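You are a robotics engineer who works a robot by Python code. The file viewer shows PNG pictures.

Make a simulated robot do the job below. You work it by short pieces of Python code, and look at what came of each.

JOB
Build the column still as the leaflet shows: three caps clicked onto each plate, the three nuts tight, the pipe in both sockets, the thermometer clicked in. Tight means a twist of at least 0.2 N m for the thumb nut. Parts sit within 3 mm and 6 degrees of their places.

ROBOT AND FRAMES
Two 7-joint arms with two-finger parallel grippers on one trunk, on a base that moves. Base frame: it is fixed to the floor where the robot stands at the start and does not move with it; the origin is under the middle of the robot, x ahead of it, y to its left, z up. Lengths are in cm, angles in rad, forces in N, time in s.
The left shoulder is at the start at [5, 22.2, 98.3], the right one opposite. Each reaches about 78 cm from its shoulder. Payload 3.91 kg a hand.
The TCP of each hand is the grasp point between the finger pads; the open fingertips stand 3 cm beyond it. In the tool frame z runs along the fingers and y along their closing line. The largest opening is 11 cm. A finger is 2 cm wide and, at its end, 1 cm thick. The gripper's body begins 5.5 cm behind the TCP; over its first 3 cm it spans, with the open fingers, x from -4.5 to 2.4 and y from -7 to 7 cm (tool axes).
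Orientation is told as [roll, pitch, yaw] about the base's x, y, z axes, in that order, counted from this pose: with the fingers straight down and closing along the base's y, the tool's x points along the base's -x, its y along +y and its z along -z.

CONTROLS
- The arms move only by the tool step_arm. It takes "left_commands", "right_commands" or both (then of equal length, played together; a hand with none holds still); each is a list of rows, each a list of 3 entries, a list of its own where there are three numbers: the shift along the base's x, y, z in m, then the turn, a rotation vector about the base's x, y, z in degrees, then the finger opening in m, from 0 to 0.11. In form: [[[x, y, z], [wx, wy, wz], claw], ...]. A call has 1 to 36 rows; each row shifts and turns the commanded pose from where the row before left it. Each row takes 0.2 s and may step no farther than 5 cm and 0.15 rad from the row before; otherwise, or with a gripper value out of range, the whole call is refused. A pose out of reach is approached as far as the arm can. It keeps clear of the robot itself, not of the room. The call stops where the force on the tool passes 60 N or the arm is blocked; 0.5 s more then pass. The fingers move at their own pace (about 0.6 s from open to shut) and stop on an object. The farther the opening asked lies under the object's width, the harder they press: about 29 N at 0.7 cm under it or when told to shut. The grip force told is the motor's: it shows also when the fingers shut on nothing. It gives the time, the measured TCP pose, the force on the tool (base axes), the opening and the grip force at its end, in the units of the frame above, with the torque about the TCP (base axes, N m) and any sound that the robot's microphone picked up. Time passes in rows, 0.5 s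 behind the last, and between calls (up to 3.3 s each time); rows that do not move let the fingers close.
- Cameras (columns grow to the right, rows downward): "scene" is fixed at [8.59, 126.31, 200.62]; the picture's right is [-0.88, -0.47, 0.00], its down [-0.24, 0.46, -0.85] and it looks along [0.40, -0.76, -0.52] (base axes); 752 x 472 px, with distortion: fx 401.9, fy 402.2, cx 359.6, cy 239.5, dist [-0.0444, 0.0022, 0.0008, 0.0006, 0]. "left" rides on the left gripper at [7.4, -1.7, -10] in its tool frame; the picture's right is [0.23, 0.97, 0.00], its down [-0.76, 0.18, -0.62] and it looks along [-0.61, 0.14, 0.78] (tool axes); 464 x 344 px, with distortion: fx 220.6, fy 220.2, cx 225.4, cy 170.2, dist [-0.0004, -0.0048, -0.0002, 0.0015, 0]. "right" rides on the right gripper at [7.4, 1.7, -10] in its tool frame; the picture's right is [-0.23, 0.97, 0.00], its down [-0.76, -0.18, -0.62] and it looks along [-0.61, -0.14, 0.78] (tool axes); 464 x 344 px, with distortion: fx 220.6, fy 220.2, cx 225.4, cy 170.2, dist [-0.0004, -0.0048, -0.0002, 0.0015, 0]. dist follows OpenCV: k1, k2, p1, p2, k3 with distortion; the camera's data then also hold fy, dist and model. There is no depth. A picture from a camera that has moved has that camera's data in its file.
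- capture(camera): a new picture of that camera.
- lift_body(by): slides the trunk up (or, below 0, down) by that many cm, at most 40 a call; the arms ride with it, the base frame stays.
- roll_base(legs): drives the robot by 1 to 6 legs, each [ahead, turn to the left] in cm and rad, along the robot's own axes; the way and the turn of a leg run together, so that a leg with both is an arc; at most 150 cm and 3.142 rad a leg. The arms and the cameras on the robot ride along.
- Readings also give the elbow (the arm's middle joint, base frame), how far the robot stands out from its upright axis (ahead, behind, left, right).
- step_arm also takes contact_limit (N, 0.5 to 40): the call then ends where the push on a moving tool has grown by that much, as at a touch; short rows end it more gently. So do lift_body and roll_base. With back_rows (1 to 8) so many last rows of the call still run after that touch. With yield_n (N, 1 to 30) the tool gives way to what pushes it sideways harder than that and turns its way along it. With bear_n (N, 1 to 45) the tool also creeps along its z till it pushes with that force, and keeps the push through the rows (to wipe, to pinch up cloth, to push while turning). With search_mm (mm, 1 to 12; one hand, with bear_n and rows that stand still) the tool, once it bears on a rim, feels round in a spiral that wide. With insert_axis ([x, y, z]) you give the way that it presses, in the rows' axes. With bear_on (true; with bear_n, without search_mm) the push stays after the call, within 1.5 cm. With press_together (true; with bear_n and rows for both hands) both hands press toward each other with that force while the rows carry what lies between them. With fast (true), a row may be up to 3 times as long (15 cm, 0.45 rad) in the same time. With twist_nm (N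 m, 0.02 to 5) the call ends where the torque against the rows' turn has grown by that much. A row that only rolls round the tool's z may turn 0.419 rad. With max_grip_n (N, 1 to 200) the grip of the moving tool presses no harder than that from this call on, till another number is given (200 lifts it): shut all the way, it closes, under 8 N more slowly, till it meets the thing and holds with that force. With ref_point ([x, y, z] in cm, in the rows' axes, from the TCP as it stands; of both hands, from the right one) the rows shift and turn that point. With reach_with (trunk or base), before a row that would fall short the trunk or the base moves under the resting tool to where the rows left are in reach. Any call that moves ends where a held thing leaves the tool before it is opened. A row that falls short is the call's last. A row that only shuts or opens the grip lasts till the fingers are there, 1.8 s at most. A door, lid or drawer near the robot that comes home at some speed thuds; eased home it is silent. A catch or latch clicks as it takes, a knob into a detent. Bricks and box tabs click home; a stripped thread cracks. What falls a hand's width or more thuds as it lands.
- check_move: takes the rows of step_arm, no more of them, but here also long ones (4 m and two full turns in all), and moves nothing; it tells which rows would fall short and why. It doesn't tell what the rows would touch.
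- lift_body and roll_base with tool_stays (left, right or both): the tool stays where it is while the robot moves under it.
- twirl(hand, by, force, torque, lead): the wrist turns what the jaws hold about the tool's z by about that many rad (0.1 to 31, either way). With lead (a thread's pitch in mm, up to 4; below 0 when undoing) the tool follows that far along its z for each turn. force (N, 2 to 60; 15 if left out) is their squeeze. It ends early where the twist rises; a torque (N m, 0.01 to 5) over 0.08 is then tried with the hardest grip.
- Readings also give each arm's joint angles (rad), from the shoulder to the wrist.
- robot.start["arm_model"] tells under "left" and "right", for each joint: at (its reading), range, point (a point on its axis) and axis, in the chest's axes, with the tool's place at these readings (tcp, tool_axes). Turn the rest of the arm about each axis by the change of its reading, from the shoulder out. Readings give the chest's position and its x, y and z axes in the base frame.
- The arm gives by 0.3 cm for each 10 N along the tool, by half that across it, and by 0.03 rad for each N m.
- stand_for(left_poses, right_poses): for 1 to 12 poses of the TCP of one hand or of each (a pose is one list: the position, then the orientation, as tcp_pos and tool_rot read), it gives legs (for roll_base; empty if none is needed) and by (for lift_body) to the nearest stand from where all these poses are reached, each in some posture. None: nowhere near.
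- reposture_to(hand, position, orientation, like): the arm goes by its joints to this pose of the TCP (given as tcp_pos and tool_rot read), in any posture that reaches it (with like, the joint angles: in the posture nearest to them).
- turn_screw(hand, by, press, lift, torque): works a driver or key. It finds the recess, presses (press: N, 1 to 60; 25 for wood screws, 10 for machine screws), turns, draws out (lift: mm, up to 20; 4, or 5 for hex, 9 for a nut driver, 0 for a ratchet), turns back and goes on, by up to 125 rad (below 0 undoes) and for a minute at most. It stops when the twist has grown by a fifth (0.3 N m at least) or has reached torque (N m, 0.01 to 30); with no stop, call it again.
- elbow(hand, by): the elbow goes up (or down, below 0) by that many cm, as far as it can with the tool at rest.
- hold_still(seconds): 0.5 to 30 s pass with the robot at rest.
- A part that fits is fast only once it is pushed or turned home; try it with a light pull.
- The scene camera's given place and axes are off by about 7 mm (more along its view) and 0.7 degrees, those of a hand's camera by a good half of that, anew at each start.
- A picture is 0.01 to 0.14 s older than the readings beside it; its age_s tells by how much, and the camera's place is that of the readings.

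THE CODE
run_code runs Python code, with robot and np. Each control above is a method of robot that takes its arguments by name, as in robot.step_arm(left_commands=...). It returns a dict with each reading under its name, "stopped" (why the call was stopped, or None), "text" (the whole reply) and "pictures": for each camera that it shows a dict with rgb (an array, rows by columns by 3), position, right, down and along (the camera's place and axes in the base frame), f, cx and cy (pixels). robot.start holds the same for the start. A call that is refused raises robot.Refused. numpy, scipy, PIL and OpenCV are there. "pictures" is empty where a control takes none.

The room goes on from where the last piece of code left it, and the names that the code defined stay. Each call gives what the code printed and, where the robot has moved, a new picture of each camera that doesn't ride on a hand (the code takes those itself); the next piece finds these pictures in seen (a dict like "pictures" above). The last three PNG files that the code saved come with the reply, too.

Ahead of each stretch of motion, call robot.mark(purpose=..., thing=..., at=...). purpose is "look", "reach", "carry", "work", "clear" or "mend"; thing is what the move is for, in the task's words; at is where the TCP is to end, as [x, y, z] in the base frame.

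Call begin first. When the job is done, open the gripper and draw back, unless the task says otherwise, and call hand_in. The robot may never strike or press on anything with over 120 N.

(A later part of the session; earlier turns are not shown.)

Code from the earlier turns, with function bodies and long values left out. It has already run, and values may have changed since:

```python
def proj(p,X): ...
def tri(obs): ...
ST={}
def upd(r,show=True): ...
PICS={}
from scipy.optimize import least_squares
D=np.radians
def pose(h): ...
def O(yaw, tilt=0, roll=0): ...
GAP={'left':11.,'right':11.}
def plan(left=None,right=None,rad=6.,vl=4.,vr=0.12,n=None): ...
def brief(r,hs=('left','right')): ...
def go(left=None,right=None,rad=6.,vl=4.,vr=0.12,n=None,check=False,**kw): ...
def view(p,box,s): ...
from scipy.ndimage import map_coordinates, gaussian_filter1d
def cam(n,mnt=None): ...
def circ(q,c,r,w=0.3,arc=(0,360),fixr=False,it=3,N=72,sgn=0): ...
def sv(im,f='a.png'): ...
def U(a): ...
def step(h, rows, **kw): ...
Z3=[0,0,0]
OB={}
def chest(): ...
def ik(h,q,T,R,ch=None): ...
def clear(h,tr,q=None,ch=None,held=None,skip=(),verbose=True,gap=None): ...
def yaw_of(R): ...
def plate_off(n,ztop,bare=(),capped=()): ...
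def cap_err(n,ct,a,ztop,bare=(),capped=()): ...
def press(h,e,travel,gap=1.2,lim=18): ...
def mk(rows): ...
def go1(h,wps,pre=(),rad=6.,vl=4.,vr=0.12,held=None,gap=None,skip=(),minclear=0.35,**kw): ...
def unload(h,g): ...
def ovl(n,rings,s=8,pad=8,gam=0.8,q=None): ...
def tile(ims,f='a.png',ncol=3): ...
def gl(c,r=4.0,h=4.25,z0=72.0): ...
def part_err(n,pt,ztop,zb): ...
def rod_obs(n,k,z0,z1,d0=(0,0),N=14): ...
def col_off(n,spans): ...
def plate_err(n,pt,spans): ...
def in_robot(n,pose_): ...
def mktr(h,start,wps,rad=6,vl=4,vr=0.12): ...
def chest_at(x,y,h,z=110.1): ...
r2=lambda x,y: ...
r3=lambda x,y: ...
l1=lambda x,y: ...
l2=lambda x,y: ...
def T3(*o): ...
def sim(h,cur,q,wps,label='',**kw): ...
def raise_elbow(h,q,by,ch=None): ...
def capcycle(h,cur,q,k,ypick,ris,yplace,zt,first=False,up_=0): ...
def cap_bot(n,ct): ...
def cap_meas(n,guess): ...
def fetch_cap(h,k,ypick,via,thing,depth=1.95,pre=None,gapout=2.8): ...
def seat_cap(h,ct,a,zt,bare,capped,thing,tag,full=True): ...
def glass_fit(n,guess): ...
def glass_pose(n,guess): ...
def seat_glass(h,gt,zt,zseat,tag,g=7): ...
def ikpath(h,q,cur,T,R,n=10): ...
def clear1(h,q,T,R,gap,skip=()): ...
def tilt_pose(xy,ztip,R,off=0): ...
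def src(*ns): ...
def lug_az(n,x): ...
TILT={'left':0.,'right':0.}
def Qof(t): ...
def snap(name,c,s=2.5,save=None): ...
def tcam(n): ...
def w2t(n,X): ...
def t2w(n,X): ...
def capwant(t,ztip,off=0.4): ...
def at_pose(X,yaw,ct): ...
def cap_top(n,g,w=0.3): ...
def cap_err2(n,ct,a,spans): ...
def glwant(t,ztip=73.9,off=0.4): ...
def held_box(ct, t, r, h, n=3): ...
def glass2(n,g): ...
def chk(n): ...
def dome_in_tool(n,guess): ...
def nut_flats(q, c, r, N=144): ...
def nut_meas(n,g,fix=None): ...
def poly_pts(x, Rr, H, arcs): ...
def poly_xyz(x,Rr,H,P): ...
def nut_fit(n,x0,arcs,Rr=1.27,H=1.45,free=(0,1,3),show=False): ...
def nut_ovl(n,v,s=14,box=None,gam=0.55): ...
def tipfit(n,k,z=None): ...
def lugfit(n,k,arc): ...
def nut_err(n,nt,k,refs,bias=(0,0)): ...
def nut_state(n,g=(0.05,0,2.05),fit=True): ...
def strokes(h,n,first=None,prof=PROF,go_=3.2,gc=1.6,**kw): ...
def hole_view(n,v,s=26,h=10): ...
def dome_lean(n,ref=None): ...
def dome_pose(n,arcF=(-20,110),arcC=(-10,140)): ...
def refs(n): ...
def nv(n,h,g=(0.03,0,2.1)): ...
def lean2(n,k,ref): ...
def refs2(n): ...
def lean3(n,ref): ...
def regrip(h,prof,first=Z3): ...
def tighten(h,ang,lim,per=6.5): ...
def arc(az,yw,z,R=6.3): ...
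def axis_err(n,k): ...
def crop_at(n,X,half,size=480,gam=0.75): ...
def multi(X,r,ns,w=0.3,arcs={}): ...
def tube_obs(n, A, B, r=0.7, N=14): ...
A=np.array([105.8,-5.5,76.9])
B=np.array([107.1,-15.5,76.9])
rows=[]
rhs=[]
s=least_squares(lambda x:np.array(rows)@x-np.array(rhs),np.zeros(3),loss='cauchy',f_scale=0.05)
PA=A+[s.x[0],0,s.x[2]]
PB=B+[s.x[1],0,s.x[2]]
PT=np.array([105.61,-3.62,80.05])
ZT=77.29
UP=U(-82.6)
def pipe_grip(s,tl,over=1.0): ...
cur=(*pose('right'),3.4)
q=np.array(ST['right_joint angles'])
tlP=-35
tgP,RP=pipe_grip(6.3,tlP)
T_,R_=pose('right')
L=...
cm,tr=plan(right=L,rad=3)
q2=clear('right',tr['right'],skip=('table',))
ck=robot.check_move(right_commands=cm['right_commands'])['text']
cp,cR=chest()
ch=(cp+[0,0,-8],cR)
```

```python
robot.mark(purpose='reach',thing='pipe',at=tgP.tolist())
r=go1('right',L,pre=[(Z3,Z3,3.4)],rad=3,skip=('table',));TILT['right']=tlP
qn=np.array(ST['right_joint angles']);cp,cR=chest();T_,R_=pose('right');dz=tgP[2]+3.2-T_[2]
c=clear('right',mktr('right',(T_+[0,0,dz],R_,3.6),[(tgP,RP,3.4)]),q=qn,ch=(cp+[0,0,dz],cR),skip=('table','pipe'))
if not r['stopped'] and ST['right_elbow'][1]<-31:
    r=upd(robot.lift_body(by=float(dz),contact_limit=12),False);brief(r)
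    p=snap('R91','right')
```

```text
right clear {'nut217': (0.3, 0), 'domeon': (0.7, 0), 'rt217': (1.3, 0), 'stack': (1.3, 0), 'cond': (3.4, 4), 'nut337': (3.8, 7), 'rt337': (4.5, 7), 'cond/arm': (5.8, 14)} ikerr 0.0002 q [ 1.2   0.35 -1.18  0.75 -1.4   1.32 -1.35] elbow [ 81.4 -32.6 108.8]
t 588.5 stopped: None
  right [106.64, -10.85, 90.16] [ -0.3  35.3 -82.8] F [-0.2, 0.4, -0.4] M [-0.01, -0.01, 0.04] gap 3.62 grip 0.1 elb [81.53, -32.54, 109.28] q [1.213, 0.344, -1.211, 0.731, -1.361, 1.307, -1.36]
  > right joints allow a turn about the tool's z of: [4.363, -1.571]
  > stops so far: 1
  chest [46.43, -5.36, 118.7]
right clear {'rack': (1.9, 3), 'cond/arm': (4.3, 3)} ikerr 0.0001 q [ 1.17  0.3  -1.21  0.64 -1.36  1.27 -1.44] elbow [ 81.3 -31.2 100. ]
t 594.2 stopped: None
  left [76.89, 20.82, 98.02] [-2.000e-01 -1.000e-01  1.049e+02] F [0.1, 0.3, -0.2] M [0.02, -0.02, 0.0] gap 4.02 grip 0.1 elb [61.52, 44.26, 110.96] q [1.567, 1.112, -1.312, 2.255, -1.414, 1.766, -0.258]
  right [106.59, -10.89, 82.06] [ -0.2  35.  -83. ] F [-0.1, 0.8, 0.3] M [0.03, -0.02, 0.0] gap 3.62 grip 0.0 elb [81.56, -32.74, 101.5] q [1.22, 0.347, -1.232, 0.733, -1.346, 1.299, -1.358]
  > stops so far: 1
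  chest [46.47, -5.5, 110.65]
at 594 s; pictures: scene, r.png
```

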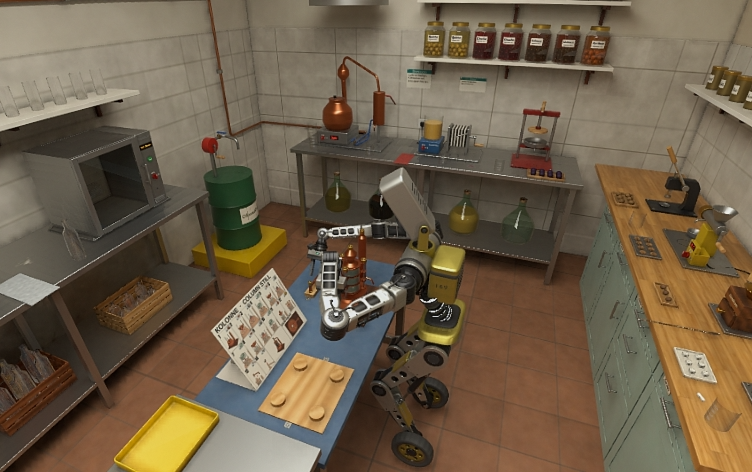

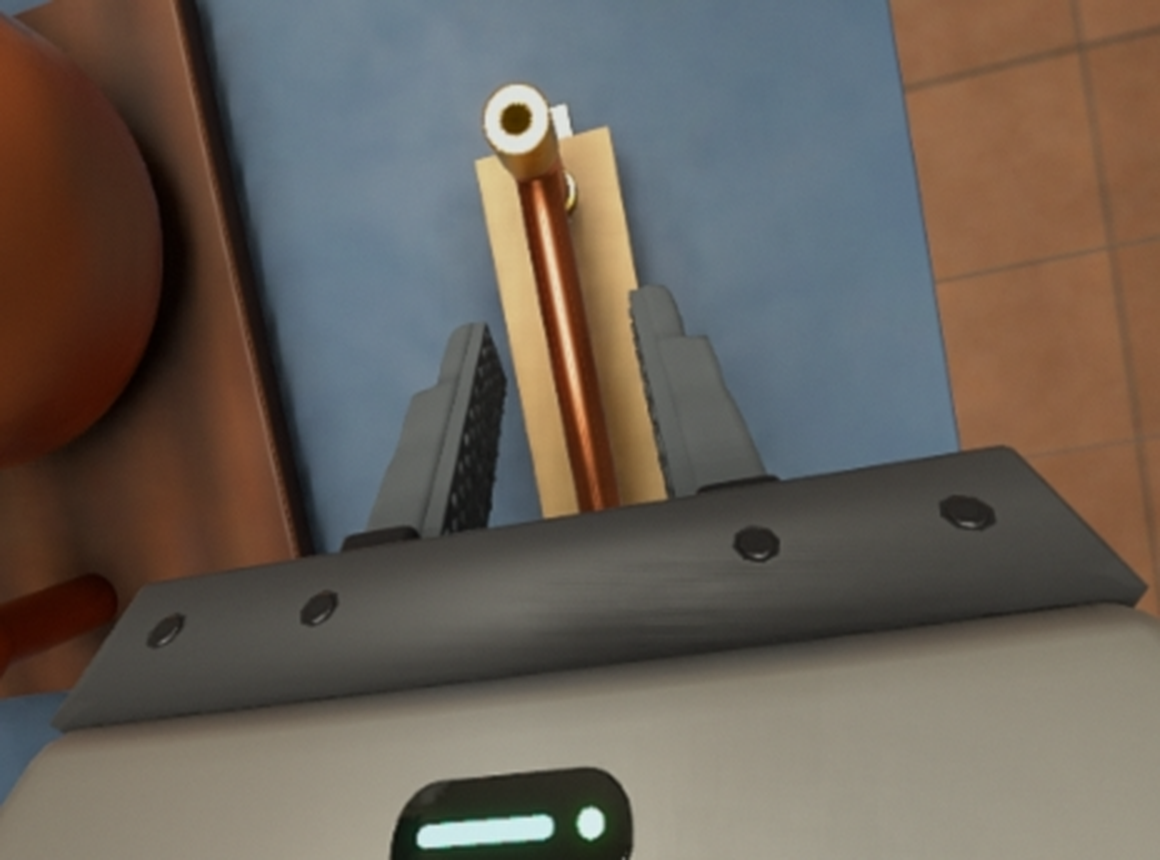

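```python
def tube_t(n,A,B,N=16):
    q=tcam(n);img=q['rgb'].astype(float);A=np.array(A,float);B=np.array(B,float);out=[]
    for f in np.linspace(0,1,N):
        X=A+(B-A)*f;s=np.linspace(-1.2,1.2,121);uv=proj(q,X+s[:,None]*np.array([0,1,0]))
        I=np.stack([map_coordinates(img[...,j],[uv[:,1],uv[:,0]],order=3) for j in range(3)],-1);g=np.linalg.norm(gaussian_filter1d(I,2,axis=0,order=1),axis=1)
        i=g[8:40].argmax()+8;j=g[81:113].argmax()+81;out.append((X[0],X[1]+(s[i]+s[j])/2,(s[j]-s[i])/2))
    o=np.array(out);x=least_squares(lambda x:x[0]+x[1]*o[:,0]-o[:,1],[0,0],loss='cauchy',f_scale=0.02).x
    print(' tube y0',x[0].round(3),'angle',np.degrees(x[1]).round(2),'r',np.median(o[:,2]).round(3),'res',np.abs(x[0]+x[1]*o[:,0]-o[:,1]).mean().round(3));return x
def sock_t(n,g,arc=(0,360)):
    q=tcam(n);f=circ(q,g,0.9,0.3,arc=arc);f=circ(q,f[0],f[1],0.12,arc=arc);i=circ(q,f[0],0.38,0.15);print(' T top',f[0].round(3),round(f[1],3),round(f[2],3),'bore',i[0].round(3),round(i[1],3));return f[0],f[1]
g=w2t('R91',PT);print(g);Tt,rr=sock_t('R91',g);zt=g[2]+PT[2]-ZT;x=tube_t('R91',[5,g[1],zt],[-2,g[1],zt])
wT=(O(-82.6).T@(PT-tgP));print('want',wT)
T_,R_=pose('right');Ru=R_@Qof(tlP).T;d=Ru@np.array([Tt[0]-wT[0],x[0]+x[1]*1.1,g[2]-wT[2]]);dy=-np.degrees(x[1]);print(d,dy)
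r=step('right',[([d[0]*0.7,d[1]*0.7,-0.5],[0,0,dy*0.8],3.4)]+[([0,0,(d[2]+0.5)/3],Z3,g_) for g_ in(3.2,3,2.8)])
p=snap('R92','right');g=w2t('R92',PT);print(g);Tt,rr=sock_t('R92',g,arc=(60,300));zt=g[2]+PT[2]-ZT;x=tube_t('R92',[5,g[1],zt],[-2,g[1],zt])
```

```text
[ 7.29722585 -0.07300399  2.05824132]
 T top [ 7.451 -0.134  2.058] 0.858 0.007 bore [ 7.459 -0.142  2.058] 0.4
 tube y0 -0.136 angle -0.0 r 0.68 res 0.005
want [ 7.39054252e+00 -7.39114597e-15 -1.20254387e+00]
[-0.1542149   0.04731143 -3.26017506] 0.0023343936550495005
t 596.1 stopped: None
  right [106.48, -10.87, 78.62] [ -0.3  35.2 -83. ] F [0.2, -0.1, -0.2] M [-0.03, -0.03, 0.0] gap 2.84 grip 0.1 elb [81.46, -31.35, 100.02] q [1.176, 0.302, -1.232, 0.637, -1.346, 1.265, -1.438]
  > right joints allow a turn about the tool's z of: [4.363, -1.571]
  > stops so far: 1
  chest [46.47, -5.49, 110.64]
[ 7.35762213 -0.01312133 -1.3894527 ]
 T top [ 7.422 -0.033 -1.389] 0.843 0.005 bore [ 7.45  -0.04  -1.389] 0.403
 tube y0 -0.036 angle 0.06 r 0.67 res 0.004
at 596 s; pictures: scene, r.png
```

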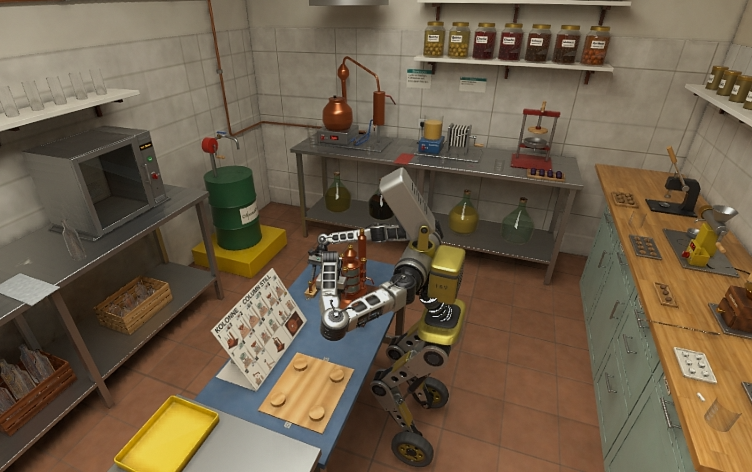

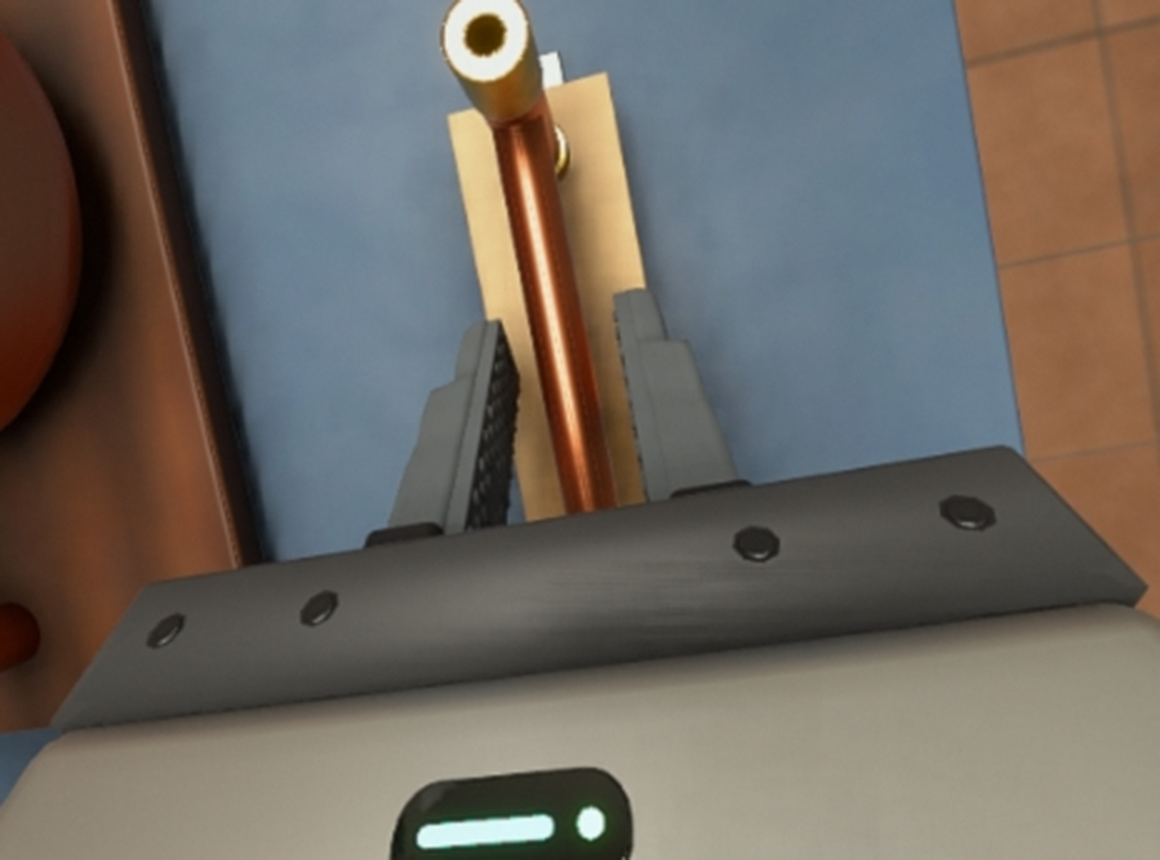

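```python
step('right',[(Z3,Z3,2.3),(Z3,Z3,0.4),(Z3,Z3,0.4)],max_grip_n=40)
p=snap('R93','right',save=False);g=w2t('R93',PT);print(g);Tt0,_=sock_t('R93',g,arc=(60,300));x0=tube_t('R93',[5,0,g[2]+PT[2]-ZT],[3,0,g[2]+PT[2]-ZT]);RP0=p['R'].copy();TP0=p['T'].copy()
SD=np.array([82.22,-3.55,107.92]);SC_=np.array([84.18,-18.42,107.9])
robot.mark(purpose='carry',thing='pipe',at=(TP0+SD-np.r_[PT[:2],73.9]).tolist())
r=step('right',[([0,0,a],Z3,0.4) for a in(0.15,0.3,0.45,0.6,0.8,0.7)],contact_limit=14)
p=snap('R94','right');Tt,_=sock_t('R94',Tt0,arc=(60,300))
```

```text
t 597.2 stopped: None
  right [106.49, -10.88, 78.63] [ -0.3  35.2 -83. ] F [0.1, -1.0, -0.2] M [0.01, -0.02, 0.02] gap 1.3 grip 25.0 elb [81.46, -31.35, 100.02] q [1.176, 0.302, -1.232, 0.635, -1.346, 1.265, -1.438]
  > left_mean force: [0.25, 0.02, 0.11]
  > right_mean force: [-0.01, -0.12, -0.01]
  > right joints allow a turn about the tool's z of: [4.363, -1.571]
  > stops so far: 1
  chest [46.46, -5.5, 110.64]
[ 7.36800925 -0.01729578 -1.37930705]
 T top [ 7.428 -0.037 -1.379] 0.843 0.004 bore [ 7.456 -0.042 -1.379] 0.403
 tube y0 0.006 angle -0.57 r 0.68 res 0.007
t 599.1 stopped: None
  right [106.39, -10.92, 81.39] [ -0.3  35.2 -83. ] F [-0.6, 0.0, -1.2] M [-0.05, -0.01, 0.0] gap 1.3 grip 24.7 elb [81.68, -32.5, 100.92] q [1.211, 0.346, -1.232, 0.731, -1.347, 1.292, -1.361]
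  > right joints allow a turn about the tool's z of: [4.363, -1.571]
  > stops so far: 1
  chest [46.48, -5.5, 110.64]
 T top [ 7.426 -0.036 -1.379] 0.843 0.004 bore [ 7.457 -0.041 -1.379] 0.403
at 599 s; pictures: scene, r.png
```

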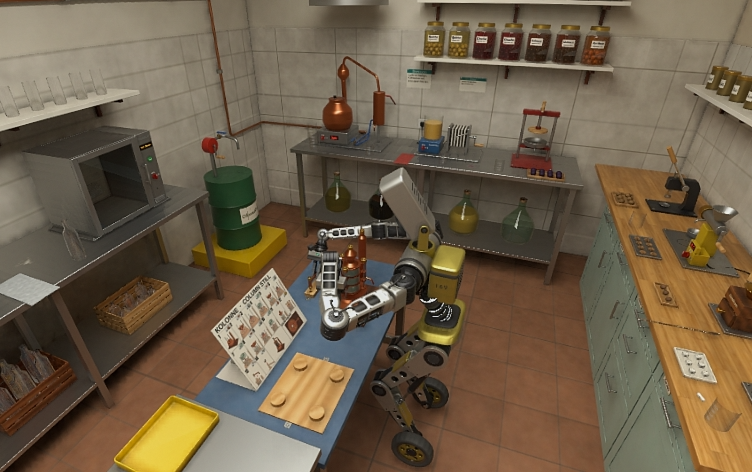

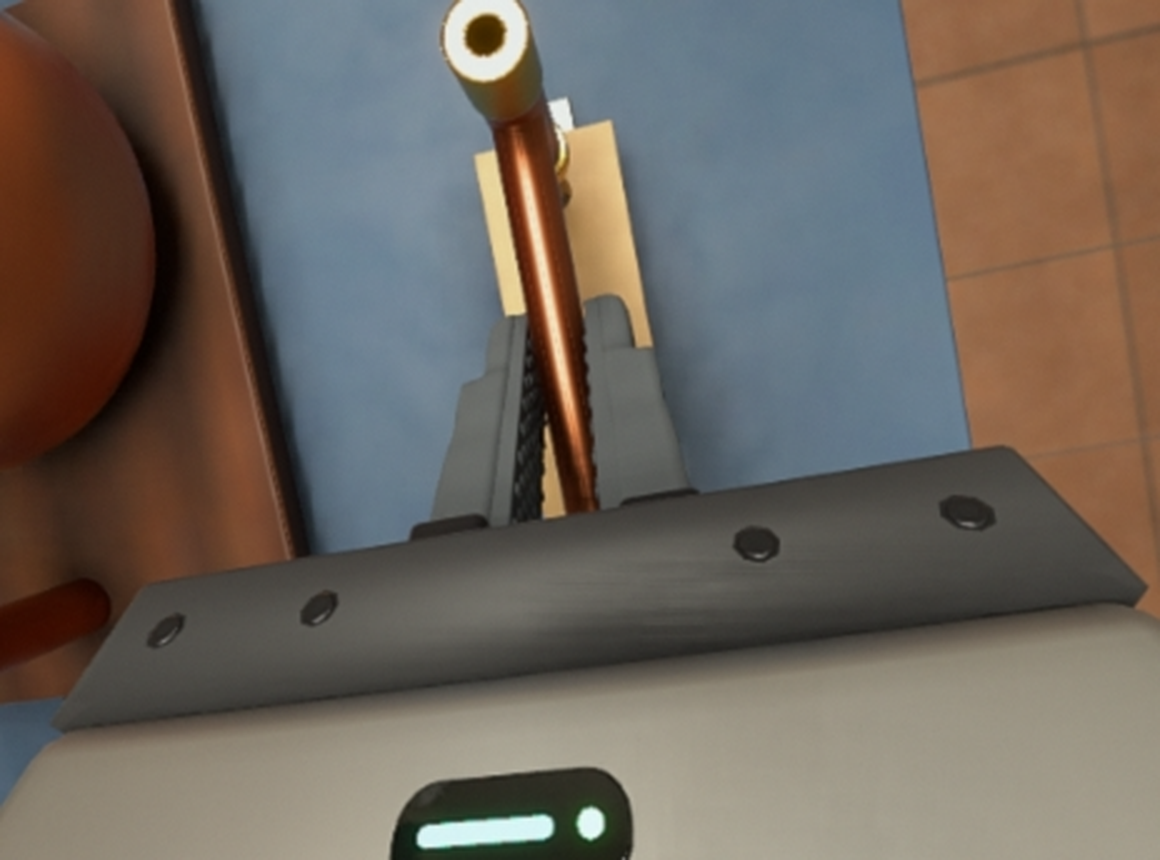

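```python
import inspect
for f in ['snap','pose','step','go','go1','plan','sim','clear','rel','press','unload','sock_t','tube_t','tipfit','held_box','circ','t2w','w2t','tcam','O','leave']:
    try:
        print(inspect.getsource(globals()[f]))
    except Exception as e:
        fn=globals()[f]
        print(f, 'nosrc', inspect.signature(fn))
print(pose('right'))
for k,v in OB.items(): print(k,v)
```

```text
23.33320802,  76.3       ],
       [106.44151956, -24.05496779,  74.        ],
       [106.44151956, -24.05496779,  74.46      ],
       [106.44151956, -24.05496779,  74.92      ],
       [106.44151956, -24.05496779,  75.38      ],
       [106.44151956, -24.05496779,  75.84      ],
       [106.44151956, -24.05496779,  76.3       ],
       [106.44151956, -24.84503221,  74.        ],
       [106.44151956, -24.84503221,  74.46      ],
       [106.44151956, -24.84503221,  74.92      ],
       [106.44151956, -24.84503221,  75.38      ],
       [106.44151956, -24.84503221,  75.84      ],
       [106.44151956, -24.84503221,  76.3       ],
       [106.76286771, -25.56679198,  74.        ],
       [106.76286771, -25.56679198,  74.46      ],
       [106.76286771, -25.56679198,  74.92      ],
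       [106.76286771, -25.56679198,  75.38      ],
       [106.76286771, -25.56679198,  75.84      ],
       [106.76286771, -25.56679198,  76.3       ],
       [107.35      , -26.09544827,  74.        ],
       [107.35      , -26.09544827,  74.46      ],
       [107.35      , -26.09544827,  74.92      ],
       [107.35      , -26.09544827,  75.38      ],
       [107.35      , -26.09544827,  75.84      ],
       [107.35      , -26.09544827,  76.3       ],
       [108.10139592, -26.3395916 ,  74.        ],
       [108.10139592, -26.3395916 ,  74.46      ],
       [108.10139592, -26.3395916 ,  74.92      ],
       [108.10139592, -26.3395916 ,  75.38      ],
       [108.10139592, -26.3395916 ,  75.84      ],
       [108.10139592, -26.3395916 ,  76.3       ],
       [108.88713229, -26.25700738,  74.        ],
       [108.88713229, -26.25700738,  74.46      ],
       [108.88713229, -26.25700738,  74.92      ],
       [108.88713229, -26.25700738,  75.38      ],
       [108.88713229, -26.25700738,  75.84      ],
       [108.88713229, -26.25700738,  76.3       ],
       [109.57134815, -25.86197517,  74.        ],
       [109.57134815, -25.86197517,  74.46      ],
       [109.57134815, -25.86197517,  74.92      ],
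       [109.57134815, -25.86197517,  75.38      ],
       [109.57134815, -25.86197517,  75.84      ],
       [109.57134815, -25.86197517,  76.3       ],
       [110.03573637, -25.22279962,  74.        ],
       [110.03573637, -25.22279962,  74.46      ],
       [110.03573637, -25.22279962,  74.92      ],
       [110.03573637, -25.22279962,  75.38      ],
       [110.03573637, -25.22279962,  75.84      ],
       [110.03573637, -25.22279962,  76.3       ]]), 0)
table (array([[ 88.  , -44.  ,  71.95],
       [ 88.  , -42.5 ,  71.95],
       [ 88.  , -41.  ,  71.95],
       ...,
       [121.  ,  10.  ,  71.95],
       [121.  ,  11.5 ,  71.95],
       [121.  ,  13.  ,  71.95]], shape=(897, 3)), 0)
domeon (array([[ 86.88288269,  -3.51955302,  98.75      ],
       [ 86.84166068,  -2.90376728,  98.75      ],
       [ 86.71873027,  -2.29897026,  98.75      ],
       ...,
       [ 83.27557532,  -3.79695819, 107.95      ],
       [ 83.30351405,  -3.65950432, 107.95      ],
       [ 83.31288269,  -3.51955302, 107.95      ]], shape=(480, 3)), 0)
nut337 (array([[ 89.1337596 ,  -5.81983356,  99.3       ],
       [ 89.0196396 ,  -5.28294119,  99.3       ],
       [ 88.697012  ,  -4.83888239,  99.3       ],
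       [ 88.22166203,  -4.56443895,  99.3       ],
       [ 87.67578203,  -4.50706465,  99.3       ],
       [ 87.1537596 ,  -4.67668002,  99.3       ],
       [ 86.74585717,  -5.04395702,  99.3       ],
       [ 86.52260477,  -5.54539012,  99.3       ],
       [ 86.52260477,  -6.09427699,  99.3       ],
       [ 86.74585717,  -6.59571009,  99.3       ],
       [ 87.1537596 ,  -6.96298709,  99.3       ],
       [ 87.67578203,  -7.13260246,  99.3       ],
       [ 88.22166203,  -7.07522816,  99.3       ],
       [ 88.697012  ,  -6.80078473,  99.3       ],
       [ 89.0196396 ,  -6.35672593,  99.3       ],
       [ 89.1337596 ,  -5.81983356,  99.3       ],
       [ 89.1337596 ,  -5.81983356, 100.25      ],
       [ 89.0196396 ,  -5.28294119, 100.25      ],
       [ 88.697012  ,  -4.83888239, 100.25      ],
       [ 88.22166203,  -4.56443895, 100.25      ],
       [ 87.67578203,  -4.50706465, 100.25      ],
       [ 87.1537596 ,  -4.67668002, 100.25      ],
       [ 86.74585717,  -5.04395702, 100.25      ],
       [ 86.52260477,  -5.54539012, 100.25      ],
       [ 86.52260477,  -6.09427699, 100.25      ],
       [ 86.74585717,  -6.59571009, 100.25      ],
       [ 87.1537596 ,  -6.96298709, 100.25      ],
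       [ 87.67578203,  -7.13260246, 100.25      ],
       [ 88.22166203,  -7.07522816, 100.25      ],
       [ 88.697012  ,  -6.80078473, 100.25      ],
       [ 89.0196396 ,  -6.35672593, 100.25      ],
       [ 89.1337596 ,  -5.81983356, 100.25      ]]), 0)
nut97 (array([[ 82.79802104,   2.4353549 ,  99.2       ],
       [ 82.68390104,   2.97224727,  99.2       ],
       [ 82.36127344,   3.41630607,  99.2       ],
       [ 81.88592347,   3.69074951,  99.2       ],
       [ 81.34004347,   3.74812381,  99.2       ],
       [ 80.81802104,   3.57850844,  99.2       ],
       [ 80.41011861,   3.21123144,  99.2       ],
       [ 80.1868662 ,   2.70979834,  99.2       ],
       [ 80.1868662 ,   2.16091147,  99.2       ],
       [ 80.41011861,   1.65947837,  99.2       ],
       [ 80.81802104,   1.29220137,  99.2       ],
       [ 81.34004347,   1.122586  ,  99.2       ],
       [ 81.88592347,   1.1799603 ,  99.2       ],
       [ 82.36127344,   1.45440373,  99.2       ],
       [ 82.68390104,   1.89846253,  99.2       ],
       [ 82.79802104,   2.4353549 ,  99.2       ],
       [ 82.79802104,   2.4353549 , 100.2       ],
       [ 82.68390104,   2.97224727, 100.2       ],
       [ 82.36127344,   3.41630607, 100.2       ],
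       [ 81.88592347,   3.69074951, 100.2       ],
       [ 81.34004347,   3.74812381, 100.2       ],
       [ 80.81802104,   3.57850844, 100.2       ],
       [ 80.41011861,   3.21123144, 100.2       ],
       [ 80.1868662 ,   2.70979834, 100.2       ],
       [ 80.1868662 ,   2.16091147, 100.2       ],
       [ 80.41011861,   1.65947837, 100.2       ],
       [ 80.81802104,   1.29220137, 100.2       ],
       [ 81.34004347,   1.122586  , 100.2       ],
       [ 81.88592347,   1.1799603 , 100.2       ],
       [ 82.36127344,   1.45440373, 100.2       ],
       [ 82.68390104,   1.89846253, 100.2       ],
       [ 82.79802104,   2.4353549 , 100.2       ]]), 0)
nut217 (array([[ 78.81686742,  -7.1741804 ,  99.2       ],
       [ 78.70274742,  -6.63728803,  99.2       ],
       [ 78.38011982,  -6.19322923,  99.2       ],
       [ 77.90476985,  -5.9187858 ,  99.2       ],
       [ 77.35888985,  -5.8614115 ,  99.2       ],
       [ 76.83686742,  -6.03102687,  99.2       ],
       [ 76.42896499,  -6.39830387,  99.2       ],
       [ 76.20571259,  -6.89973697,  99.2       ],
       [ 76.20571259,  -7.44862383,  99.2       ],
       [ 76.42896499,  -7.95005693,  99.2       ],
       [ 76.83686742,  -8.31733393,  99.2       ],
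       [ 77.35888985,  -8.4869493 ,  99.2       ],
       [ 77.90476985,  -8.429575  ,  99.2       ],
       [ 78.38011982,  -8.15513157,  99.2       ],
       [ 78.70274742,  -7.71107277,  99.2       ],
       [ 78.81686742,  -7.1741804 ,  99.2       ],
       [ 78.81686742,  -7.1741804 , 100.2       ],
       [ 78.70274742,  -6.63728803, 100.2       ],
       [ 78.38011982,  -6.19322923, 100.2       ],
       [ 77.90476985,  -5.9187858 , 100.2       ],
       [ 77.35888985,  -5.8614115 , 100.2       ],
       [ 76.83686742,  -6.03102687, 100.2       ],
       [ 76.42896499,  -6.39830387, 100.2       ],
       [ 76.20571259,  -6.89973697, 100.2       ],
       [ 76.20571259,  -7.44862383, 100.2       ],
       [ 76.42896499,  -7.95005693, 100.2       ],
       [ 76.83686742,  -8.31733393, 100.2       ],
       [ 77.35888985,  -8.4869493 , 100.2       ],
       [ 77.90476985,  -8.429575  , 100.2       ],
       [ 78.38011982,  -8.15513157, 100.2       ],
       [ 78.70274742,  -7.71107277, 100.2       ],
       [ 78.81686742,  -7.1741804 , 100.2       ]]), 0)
at 599 s; pictures: none, as the robot has not moved
```

```python
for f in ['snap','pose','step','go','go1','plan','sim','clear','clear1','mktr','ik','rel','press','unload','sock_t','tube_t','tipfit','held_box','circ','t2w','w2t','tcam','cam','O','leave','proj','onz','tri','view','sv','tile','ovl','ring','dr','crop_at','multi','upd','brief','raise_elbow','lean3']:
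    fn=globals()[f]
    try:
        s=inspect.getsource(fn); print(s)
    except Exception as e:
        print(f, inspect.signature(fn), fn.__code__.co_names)
print(pose('right'))
print({k:(v[0].shape,v[1]) for k,v in OB.items()})
print(ST.keys())
```

```text
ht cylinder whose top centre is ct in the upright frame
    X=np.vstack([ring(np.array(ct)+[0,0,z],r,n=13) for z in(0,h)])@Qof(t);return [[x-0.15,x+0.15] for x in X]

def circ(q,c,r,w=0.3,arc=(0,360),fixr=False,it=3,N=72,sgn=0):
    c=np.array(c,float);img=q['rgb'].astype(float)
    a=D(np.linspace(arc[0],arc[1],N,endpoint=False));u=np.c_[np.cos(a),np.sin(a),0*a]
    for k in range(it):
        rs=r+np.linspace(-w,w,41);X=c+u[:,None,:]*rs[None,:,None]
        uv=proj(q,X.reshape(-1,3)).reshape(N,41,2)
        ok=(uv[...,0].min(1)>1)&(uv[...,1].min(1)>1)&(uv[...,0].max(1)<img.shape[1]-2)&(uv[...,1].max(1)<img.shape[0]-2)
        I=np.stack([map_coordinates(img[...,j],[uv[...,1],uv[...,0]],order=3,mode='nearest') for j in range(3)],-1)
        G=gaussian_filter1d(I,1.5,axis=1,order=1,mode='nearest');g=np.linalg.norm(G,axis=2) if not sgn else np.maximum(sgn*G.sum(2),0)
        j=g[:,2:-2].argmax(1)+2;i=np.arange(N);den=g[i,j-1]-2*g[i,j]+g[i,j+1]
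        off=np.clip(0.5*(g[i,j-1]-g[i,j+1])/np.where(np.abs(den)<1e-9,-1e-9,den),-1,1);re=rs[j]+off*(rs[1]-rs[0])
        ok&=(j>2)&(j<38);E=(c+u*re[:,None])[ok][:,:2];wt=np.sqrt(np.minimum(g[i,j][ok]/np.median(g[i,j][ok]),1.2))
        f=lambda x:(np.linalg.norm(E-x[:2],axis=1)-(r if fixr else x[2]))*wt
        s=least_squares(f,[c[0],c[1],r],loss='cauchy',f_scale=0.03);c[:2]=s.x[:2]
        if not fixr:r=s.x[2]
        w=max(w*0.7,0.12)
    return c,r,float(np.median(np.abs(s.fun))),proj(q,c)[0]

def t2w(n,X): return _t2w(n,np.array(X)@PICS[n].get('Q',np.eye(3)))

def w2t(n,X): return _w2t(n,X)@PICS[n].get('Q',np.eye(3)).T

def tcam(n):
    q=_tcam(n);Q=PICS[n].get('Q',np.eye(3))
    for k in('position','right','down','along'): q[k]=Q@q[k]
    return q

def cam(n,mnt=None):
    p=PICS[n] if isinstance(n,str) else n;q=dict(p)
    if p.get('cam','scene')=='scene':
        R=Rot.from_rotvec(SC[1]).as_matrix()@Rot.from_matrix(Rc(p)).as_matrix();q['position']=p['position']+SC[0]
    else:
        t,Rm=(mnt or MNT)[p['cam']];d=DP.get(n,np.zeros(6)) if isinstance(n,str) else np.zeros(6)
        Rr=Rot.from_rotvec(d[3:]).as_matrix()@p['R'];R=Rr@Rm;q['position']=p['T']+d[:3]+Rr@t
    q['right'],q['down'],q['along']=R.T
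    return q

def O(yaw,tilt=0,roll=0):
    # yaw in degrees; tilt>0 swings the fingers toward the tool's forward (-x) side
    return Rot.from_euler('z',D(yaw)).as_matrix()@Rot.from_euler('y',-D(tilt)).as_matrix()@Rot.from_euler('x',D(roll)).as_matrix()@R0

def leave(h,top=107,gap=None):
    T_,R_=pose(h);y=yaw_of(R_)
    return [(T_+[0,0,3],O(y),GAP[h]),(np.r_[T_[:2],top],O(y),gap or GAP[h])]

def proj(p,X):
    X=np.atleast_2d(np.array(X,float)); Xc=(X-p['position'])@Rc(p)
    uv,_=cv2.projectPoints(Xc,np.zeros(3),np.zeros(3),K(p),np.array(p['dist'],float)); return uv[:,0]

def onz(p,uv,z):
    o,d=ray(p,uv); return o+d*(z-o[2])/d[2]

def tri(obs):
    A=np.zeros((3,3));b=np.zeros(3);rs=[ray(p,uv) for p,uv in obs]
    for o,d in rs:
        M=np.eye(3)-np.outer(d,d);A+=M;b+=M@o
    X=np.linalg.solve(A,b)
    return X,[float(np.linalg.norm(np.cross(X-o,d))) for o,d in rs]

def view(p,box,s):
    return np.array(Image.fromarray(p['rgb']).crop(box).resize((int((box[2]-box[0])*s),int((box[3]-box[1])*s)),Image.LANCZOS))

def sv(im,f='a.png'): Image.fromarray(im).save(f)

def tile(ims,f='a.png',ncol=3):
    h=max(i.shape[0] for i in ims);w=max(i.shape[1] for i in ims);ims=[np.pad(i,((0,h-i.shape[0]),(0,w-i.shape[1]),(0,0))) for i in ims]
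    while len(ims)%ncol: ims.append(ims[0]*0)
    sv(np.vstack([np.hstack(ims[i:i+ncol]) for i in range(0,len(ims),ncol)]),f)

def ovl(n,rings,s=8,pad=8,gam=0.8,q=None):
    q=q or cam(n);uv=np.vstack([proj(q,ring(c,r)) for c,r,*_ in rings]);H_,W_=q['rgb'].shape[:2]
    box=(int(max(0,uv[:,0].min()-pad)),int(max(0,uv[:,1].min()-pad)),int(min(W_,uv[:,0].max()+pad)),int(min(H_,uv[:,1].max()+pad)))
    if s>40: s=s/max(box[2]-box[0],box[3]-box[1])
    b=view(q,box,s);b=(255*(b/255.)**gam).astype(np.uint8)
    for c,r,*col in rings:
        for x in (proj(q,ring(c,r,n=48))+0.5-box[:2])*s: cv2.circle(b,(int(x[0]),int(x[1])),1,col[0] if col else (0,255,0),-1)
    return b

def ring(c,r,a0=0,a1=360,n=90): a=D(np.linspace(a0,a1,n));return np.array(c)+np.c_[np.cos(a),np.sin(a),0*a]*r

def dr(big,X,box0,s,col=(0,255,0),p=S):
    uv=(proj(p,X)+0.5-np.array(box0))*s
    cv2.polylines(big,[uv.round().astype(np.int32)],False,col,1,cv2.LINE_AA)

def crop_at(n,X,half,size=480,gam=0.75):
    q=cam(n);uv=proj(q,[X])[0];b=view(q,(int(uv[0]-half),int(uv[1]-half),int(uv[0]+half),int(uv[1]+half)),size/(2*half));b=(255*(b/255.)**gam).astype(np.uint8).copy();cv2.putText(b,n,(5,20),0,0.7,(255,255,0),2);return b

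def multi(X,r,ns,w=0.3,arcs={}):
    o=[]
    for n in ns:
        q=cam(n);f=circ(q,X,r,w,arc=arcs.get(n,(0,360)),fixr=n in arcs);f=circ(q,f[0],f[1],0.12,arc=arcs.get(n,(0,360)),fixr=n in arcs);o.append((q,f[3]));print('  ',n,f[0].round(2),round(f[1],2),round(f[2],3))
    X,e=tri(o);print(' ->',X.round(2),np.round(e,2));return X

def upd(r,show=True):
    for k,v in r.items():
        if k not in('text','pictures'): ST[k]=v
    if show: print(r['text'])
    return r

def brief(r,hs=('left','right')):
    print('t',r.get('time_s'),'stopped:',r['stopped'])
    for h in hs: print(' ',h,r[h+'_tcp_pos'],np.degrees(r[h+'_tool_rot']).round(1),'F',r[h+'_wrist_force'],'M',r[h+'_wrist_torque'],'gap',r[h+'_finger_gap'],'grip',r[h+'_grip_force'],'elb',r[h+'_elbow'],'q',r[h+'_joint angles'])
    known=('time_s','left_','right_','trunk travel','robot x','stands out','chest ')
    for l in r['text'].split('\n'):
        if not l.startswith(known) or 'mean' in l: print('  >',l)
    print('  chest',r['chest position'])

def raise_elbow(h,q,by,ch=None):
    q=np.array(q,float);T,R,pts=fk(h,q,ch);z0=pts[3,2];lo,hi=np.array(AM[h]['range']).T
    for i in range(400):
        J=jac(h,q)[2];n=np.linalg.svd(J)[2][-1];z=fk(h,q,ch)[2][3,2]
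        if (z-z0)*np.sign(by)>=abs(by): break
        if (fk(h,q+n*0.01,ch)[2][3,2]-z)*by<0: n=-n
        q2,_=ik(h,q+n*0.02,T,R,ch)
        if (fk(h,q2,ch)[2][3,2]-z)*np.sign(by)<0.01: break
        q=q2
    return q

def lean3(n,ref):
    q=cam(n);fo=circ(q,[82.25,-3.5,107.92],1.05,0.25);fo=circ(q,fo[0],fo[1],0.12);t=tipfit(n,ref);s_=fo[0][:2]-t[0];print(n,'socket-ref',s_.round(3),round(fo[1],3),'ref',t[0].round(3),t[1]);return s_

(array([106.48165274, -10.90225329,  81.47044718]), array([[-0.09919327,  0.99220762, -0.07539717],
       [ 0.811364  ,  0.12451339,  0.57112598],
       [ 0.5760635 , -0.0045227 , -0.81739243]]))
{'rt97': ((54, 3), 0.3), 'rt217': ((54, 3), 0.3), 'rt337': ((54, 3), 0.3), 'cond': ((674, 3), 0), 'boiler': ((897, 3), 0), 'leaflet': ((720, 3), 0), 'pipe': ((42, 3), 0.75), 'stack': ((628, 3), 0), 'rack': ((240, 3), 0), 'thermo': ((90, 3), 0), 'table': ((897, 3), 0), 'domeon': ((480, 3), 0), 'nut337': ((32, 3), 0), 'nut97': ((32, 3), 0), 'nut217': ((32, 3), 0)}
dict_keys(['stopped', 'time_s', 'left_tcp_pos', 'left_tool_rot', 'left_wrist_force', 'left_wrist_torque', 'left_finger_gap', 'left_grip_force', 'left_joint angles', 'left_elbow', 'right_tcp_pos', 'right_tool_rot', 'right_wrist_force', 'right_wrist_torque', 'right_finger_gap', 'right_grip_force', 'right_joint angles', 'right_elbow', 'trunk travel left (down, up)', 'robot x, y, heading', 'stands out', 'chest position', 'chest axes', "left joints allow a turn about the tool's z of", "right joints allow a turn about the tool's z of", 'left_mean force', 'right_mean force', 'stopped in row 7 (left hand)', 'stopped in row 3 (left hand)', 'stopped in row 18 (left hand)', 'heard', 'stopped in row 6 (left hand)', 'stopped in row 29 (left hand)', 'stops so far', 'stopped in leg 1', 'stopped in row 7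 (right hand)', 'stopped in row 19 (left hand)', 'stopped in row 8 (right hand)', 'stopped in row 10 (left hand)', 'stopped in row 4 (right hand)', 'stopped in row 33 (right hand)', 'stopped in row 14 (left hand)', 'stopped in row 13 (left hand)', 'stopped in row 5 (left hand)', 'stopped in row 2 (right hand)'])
at 599 s; pictures: none, as the robot has not moved
```

```python
snap('pp0','right',save='a.png');snap('ps0','scene',save='b.png')
T,R=pose('right');print(T,TP0,yaw_of(R) if False else '')
# held boxes of the pipe in tool frame
def pipe_pts():
    PTc=np.array([105.61,-3.62]);d=np.array([np.cos(D(-82.9)),np.sin(D(-82.9))]);PE=PTc+15*d
    P=[np.r_[PTc,z] for z in np.arange(72.0,80.1,0.5)]+[np.r_[PE,z] for z in np.arange(72.0,77.4,0.5)]+[np.r_[PTc+d*s,77.29] for s in np.arange(0,15,0.7)]
    return np.array(P)
PPt=(pipe_pts()-TP0)@RP0
HP=[[x-0.7,x+0.7] for x in PPt]
TS=TP0+np.array(SD)-[105.61,-3.62,73.9];print(TS)
cur=(T,R,GAP['right']);q=ST['right_joint angles']
wps=[(T+[-1,0,12],RP0,0.4),((101,-10.9,117),RP0,0.4),((90,-10.8,118.3),RP0,0.4),(TS+[0,0,4.5],RP0,0.4),(TS+[0,0,2.7],RP0,0.4)]
c,q2=sim('right',cur,q,wps,'carry',held=HP,skip=('table','pipe','rack'))
go(right=wps,check=True);
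```

```text
[106.48165274 -10.90225329  81.47044718] [106.53593041 -10.92480889  78.64544767] 
[ 83.14593041 -10.85480889 112.66544767]
carry 17 right clear {'domeon': (0.2, 16), 'cond': (0.4, 16), 'thermo': (3.2, 1), 'cond/arm': (5.3, 0)} ikerr 0.0001 q [ 1.7   0.78 -1.    1.9  -1.03  1.57 -0.28] elbow [ 77.7 -44.5 114.5]
17 rows: every row is in reach
at 599 s; pictures: scene, a.png, b.png
```

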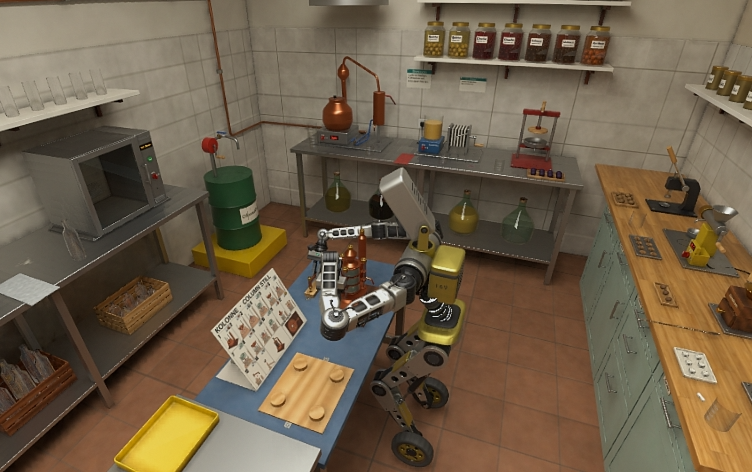

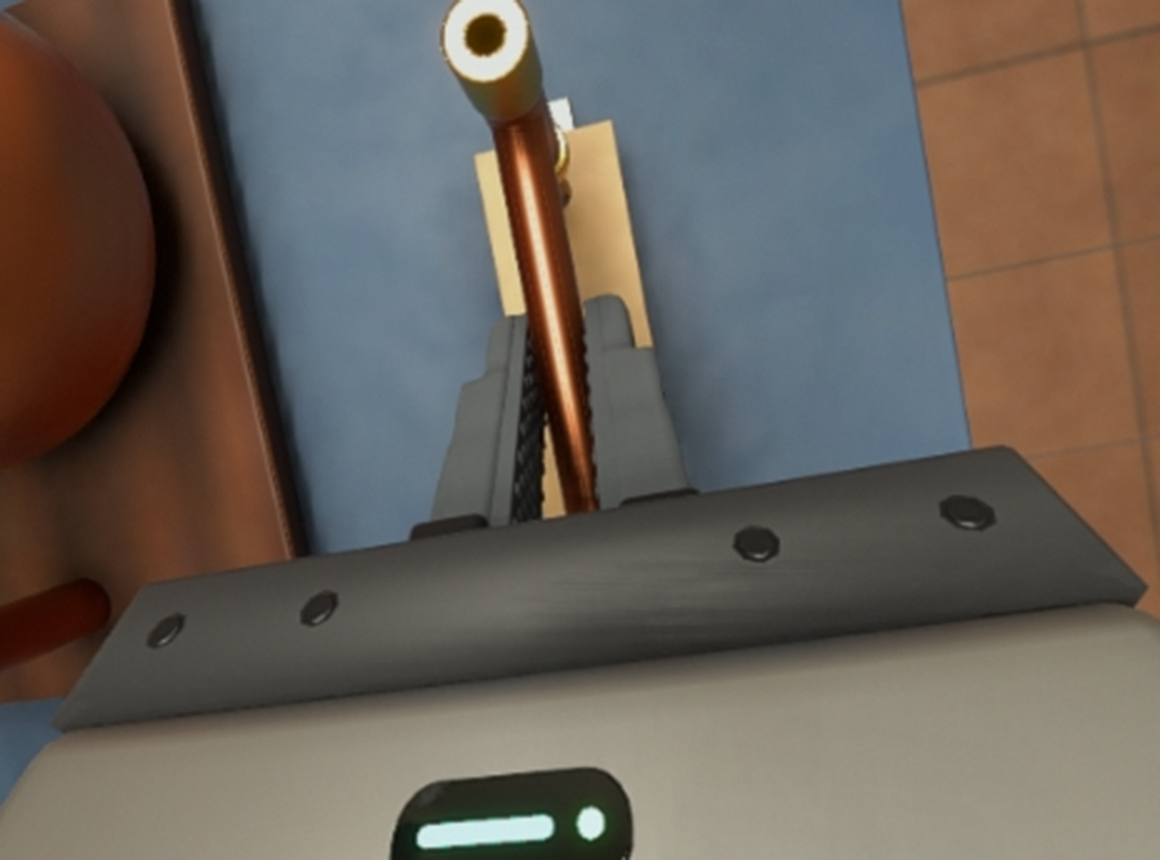

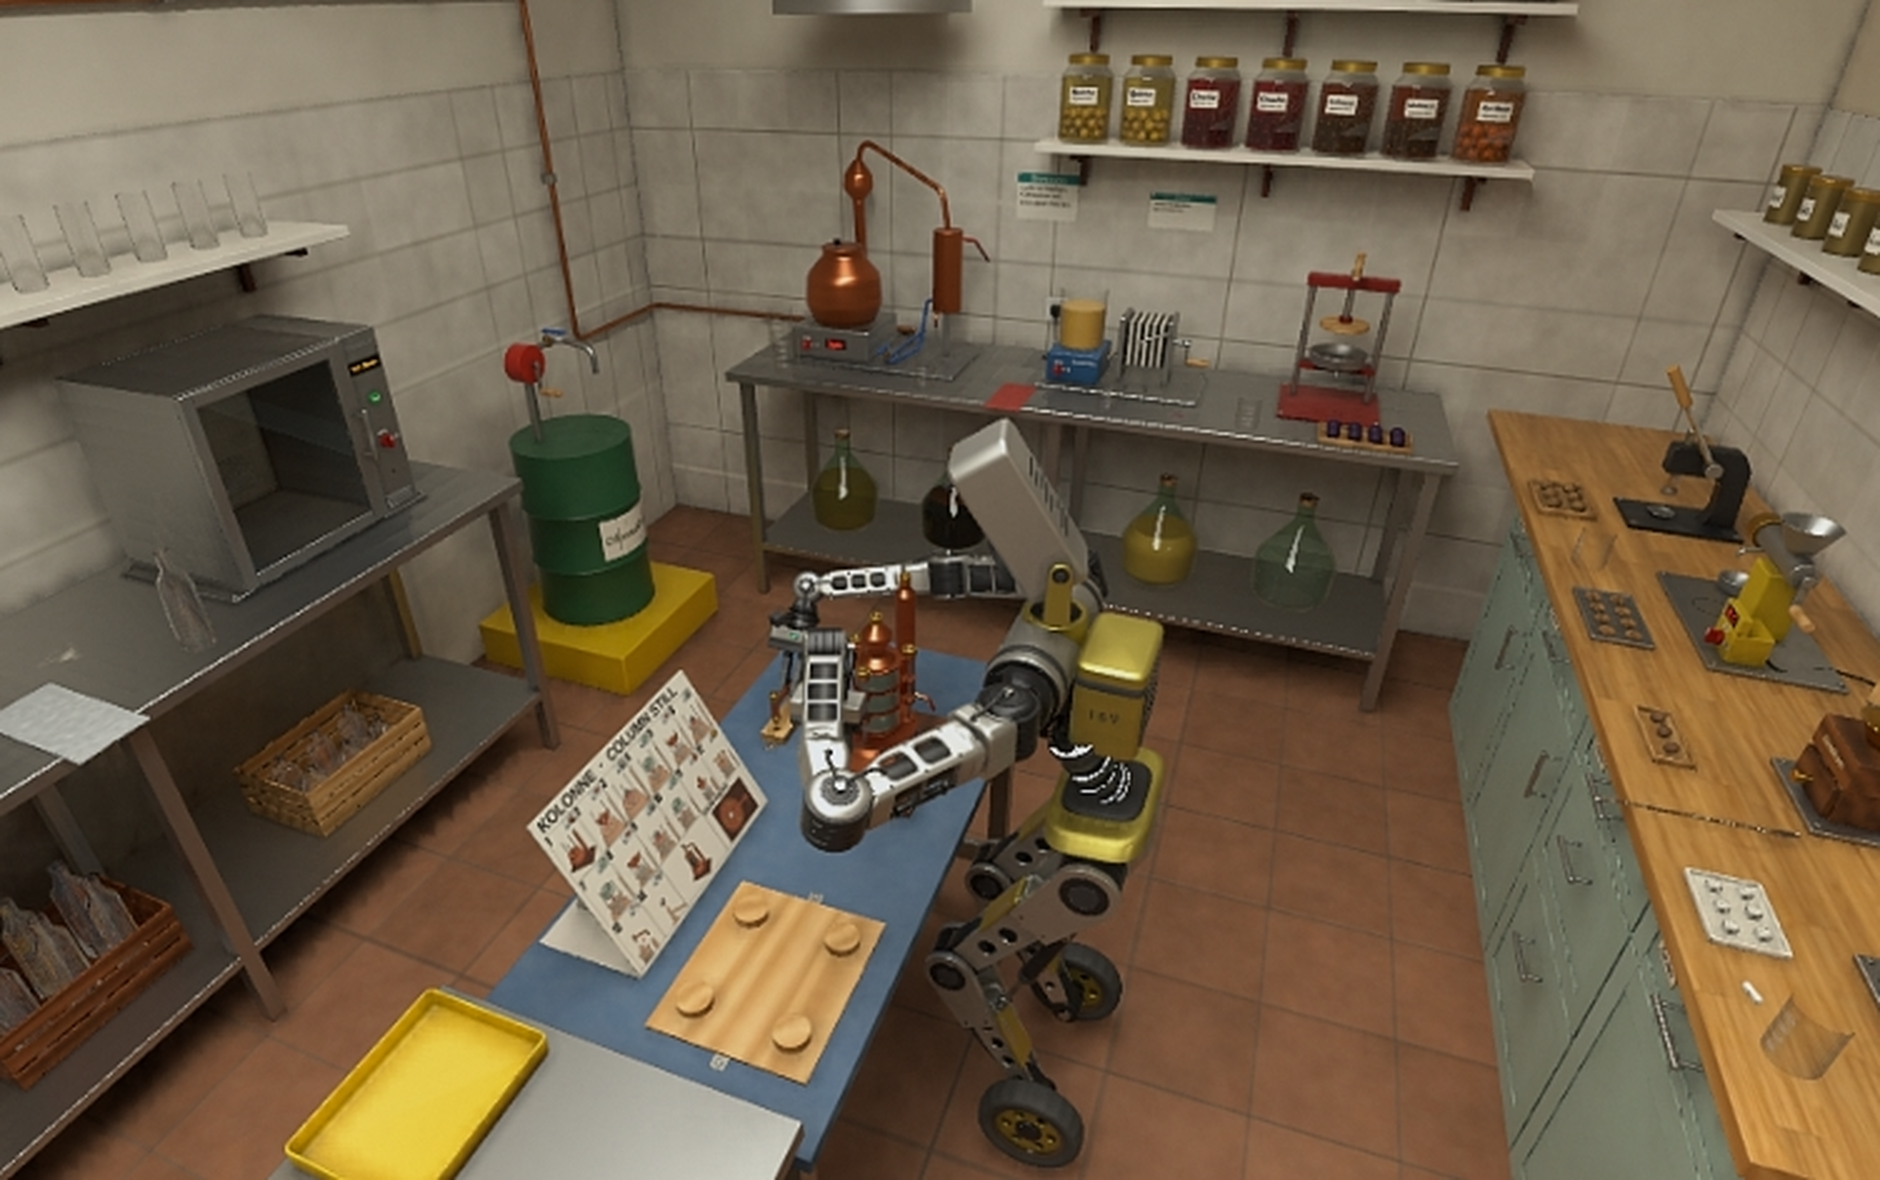

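```python
robot.mark(purpose='carry',thing='pipe',at=TS.round(1).tolist())
wps=[(T+[-0.3,0,10],RP0,0.4),((102,-10.9,117.5),RP0,0.4),((89,-10.85,119),RP0,0.4),(TS+[0,0,5.5],RP0,0.4),(TS+[0,0,3.0],RP0,0.4)]
r=go1('right',wps,held=HP,skip=('table','pipe','rack'),vl=3.5)
snap('pp1','right',save='a.png');snap('ps1','scene',save=False)
sv(crop_at('ps1',[83,-10,110],50,900),'b.png')
t=sock_t('pp1',Tt0,arc=(60,300));print(Tt0,t2w('pp1',t[0]))
```

```text
right clear {'domeon': (0.3, 18), 'cond': (0.5, 18), 'thermo': (3.2, 1), 'cond/arm': (5.3, 0)} ikerr 0.0001 q [ 1.7   0.78 -1.    1.89 -1.02  1.57 -0.28] elbow [ 77.7 -44.4 114.7]
t 603.5 stopped: None
  right [83.15, -10.83, 115.9] [ -0.2  35.  -83.1] F [0.0, 0.6, -1.8] M [-0.01, 0.0, -0.02] gap 1.3 grip 24.5 elb [77.51, -44.2, 114.62] q [1.717, 0.766, -0.995, 1.878, -1.019, 1.583, -0.274]
  > right joints allow a turn about the tool's z of: [3.491, -2.793]
  > stops so far: 1
  chest [46.4, -5.28, 110.34]
 T top [ 7.429 -0.032 -1.379] 0.847 0.006 bore [ 7.462 -0.037 -1.379] 0.396
[ 7.42849182 -0.03728242 -1.37930705] [ 82.2328719   -3.44792956 117.31990433]
at 604 s; pictures: scene, a.png, b.png
```

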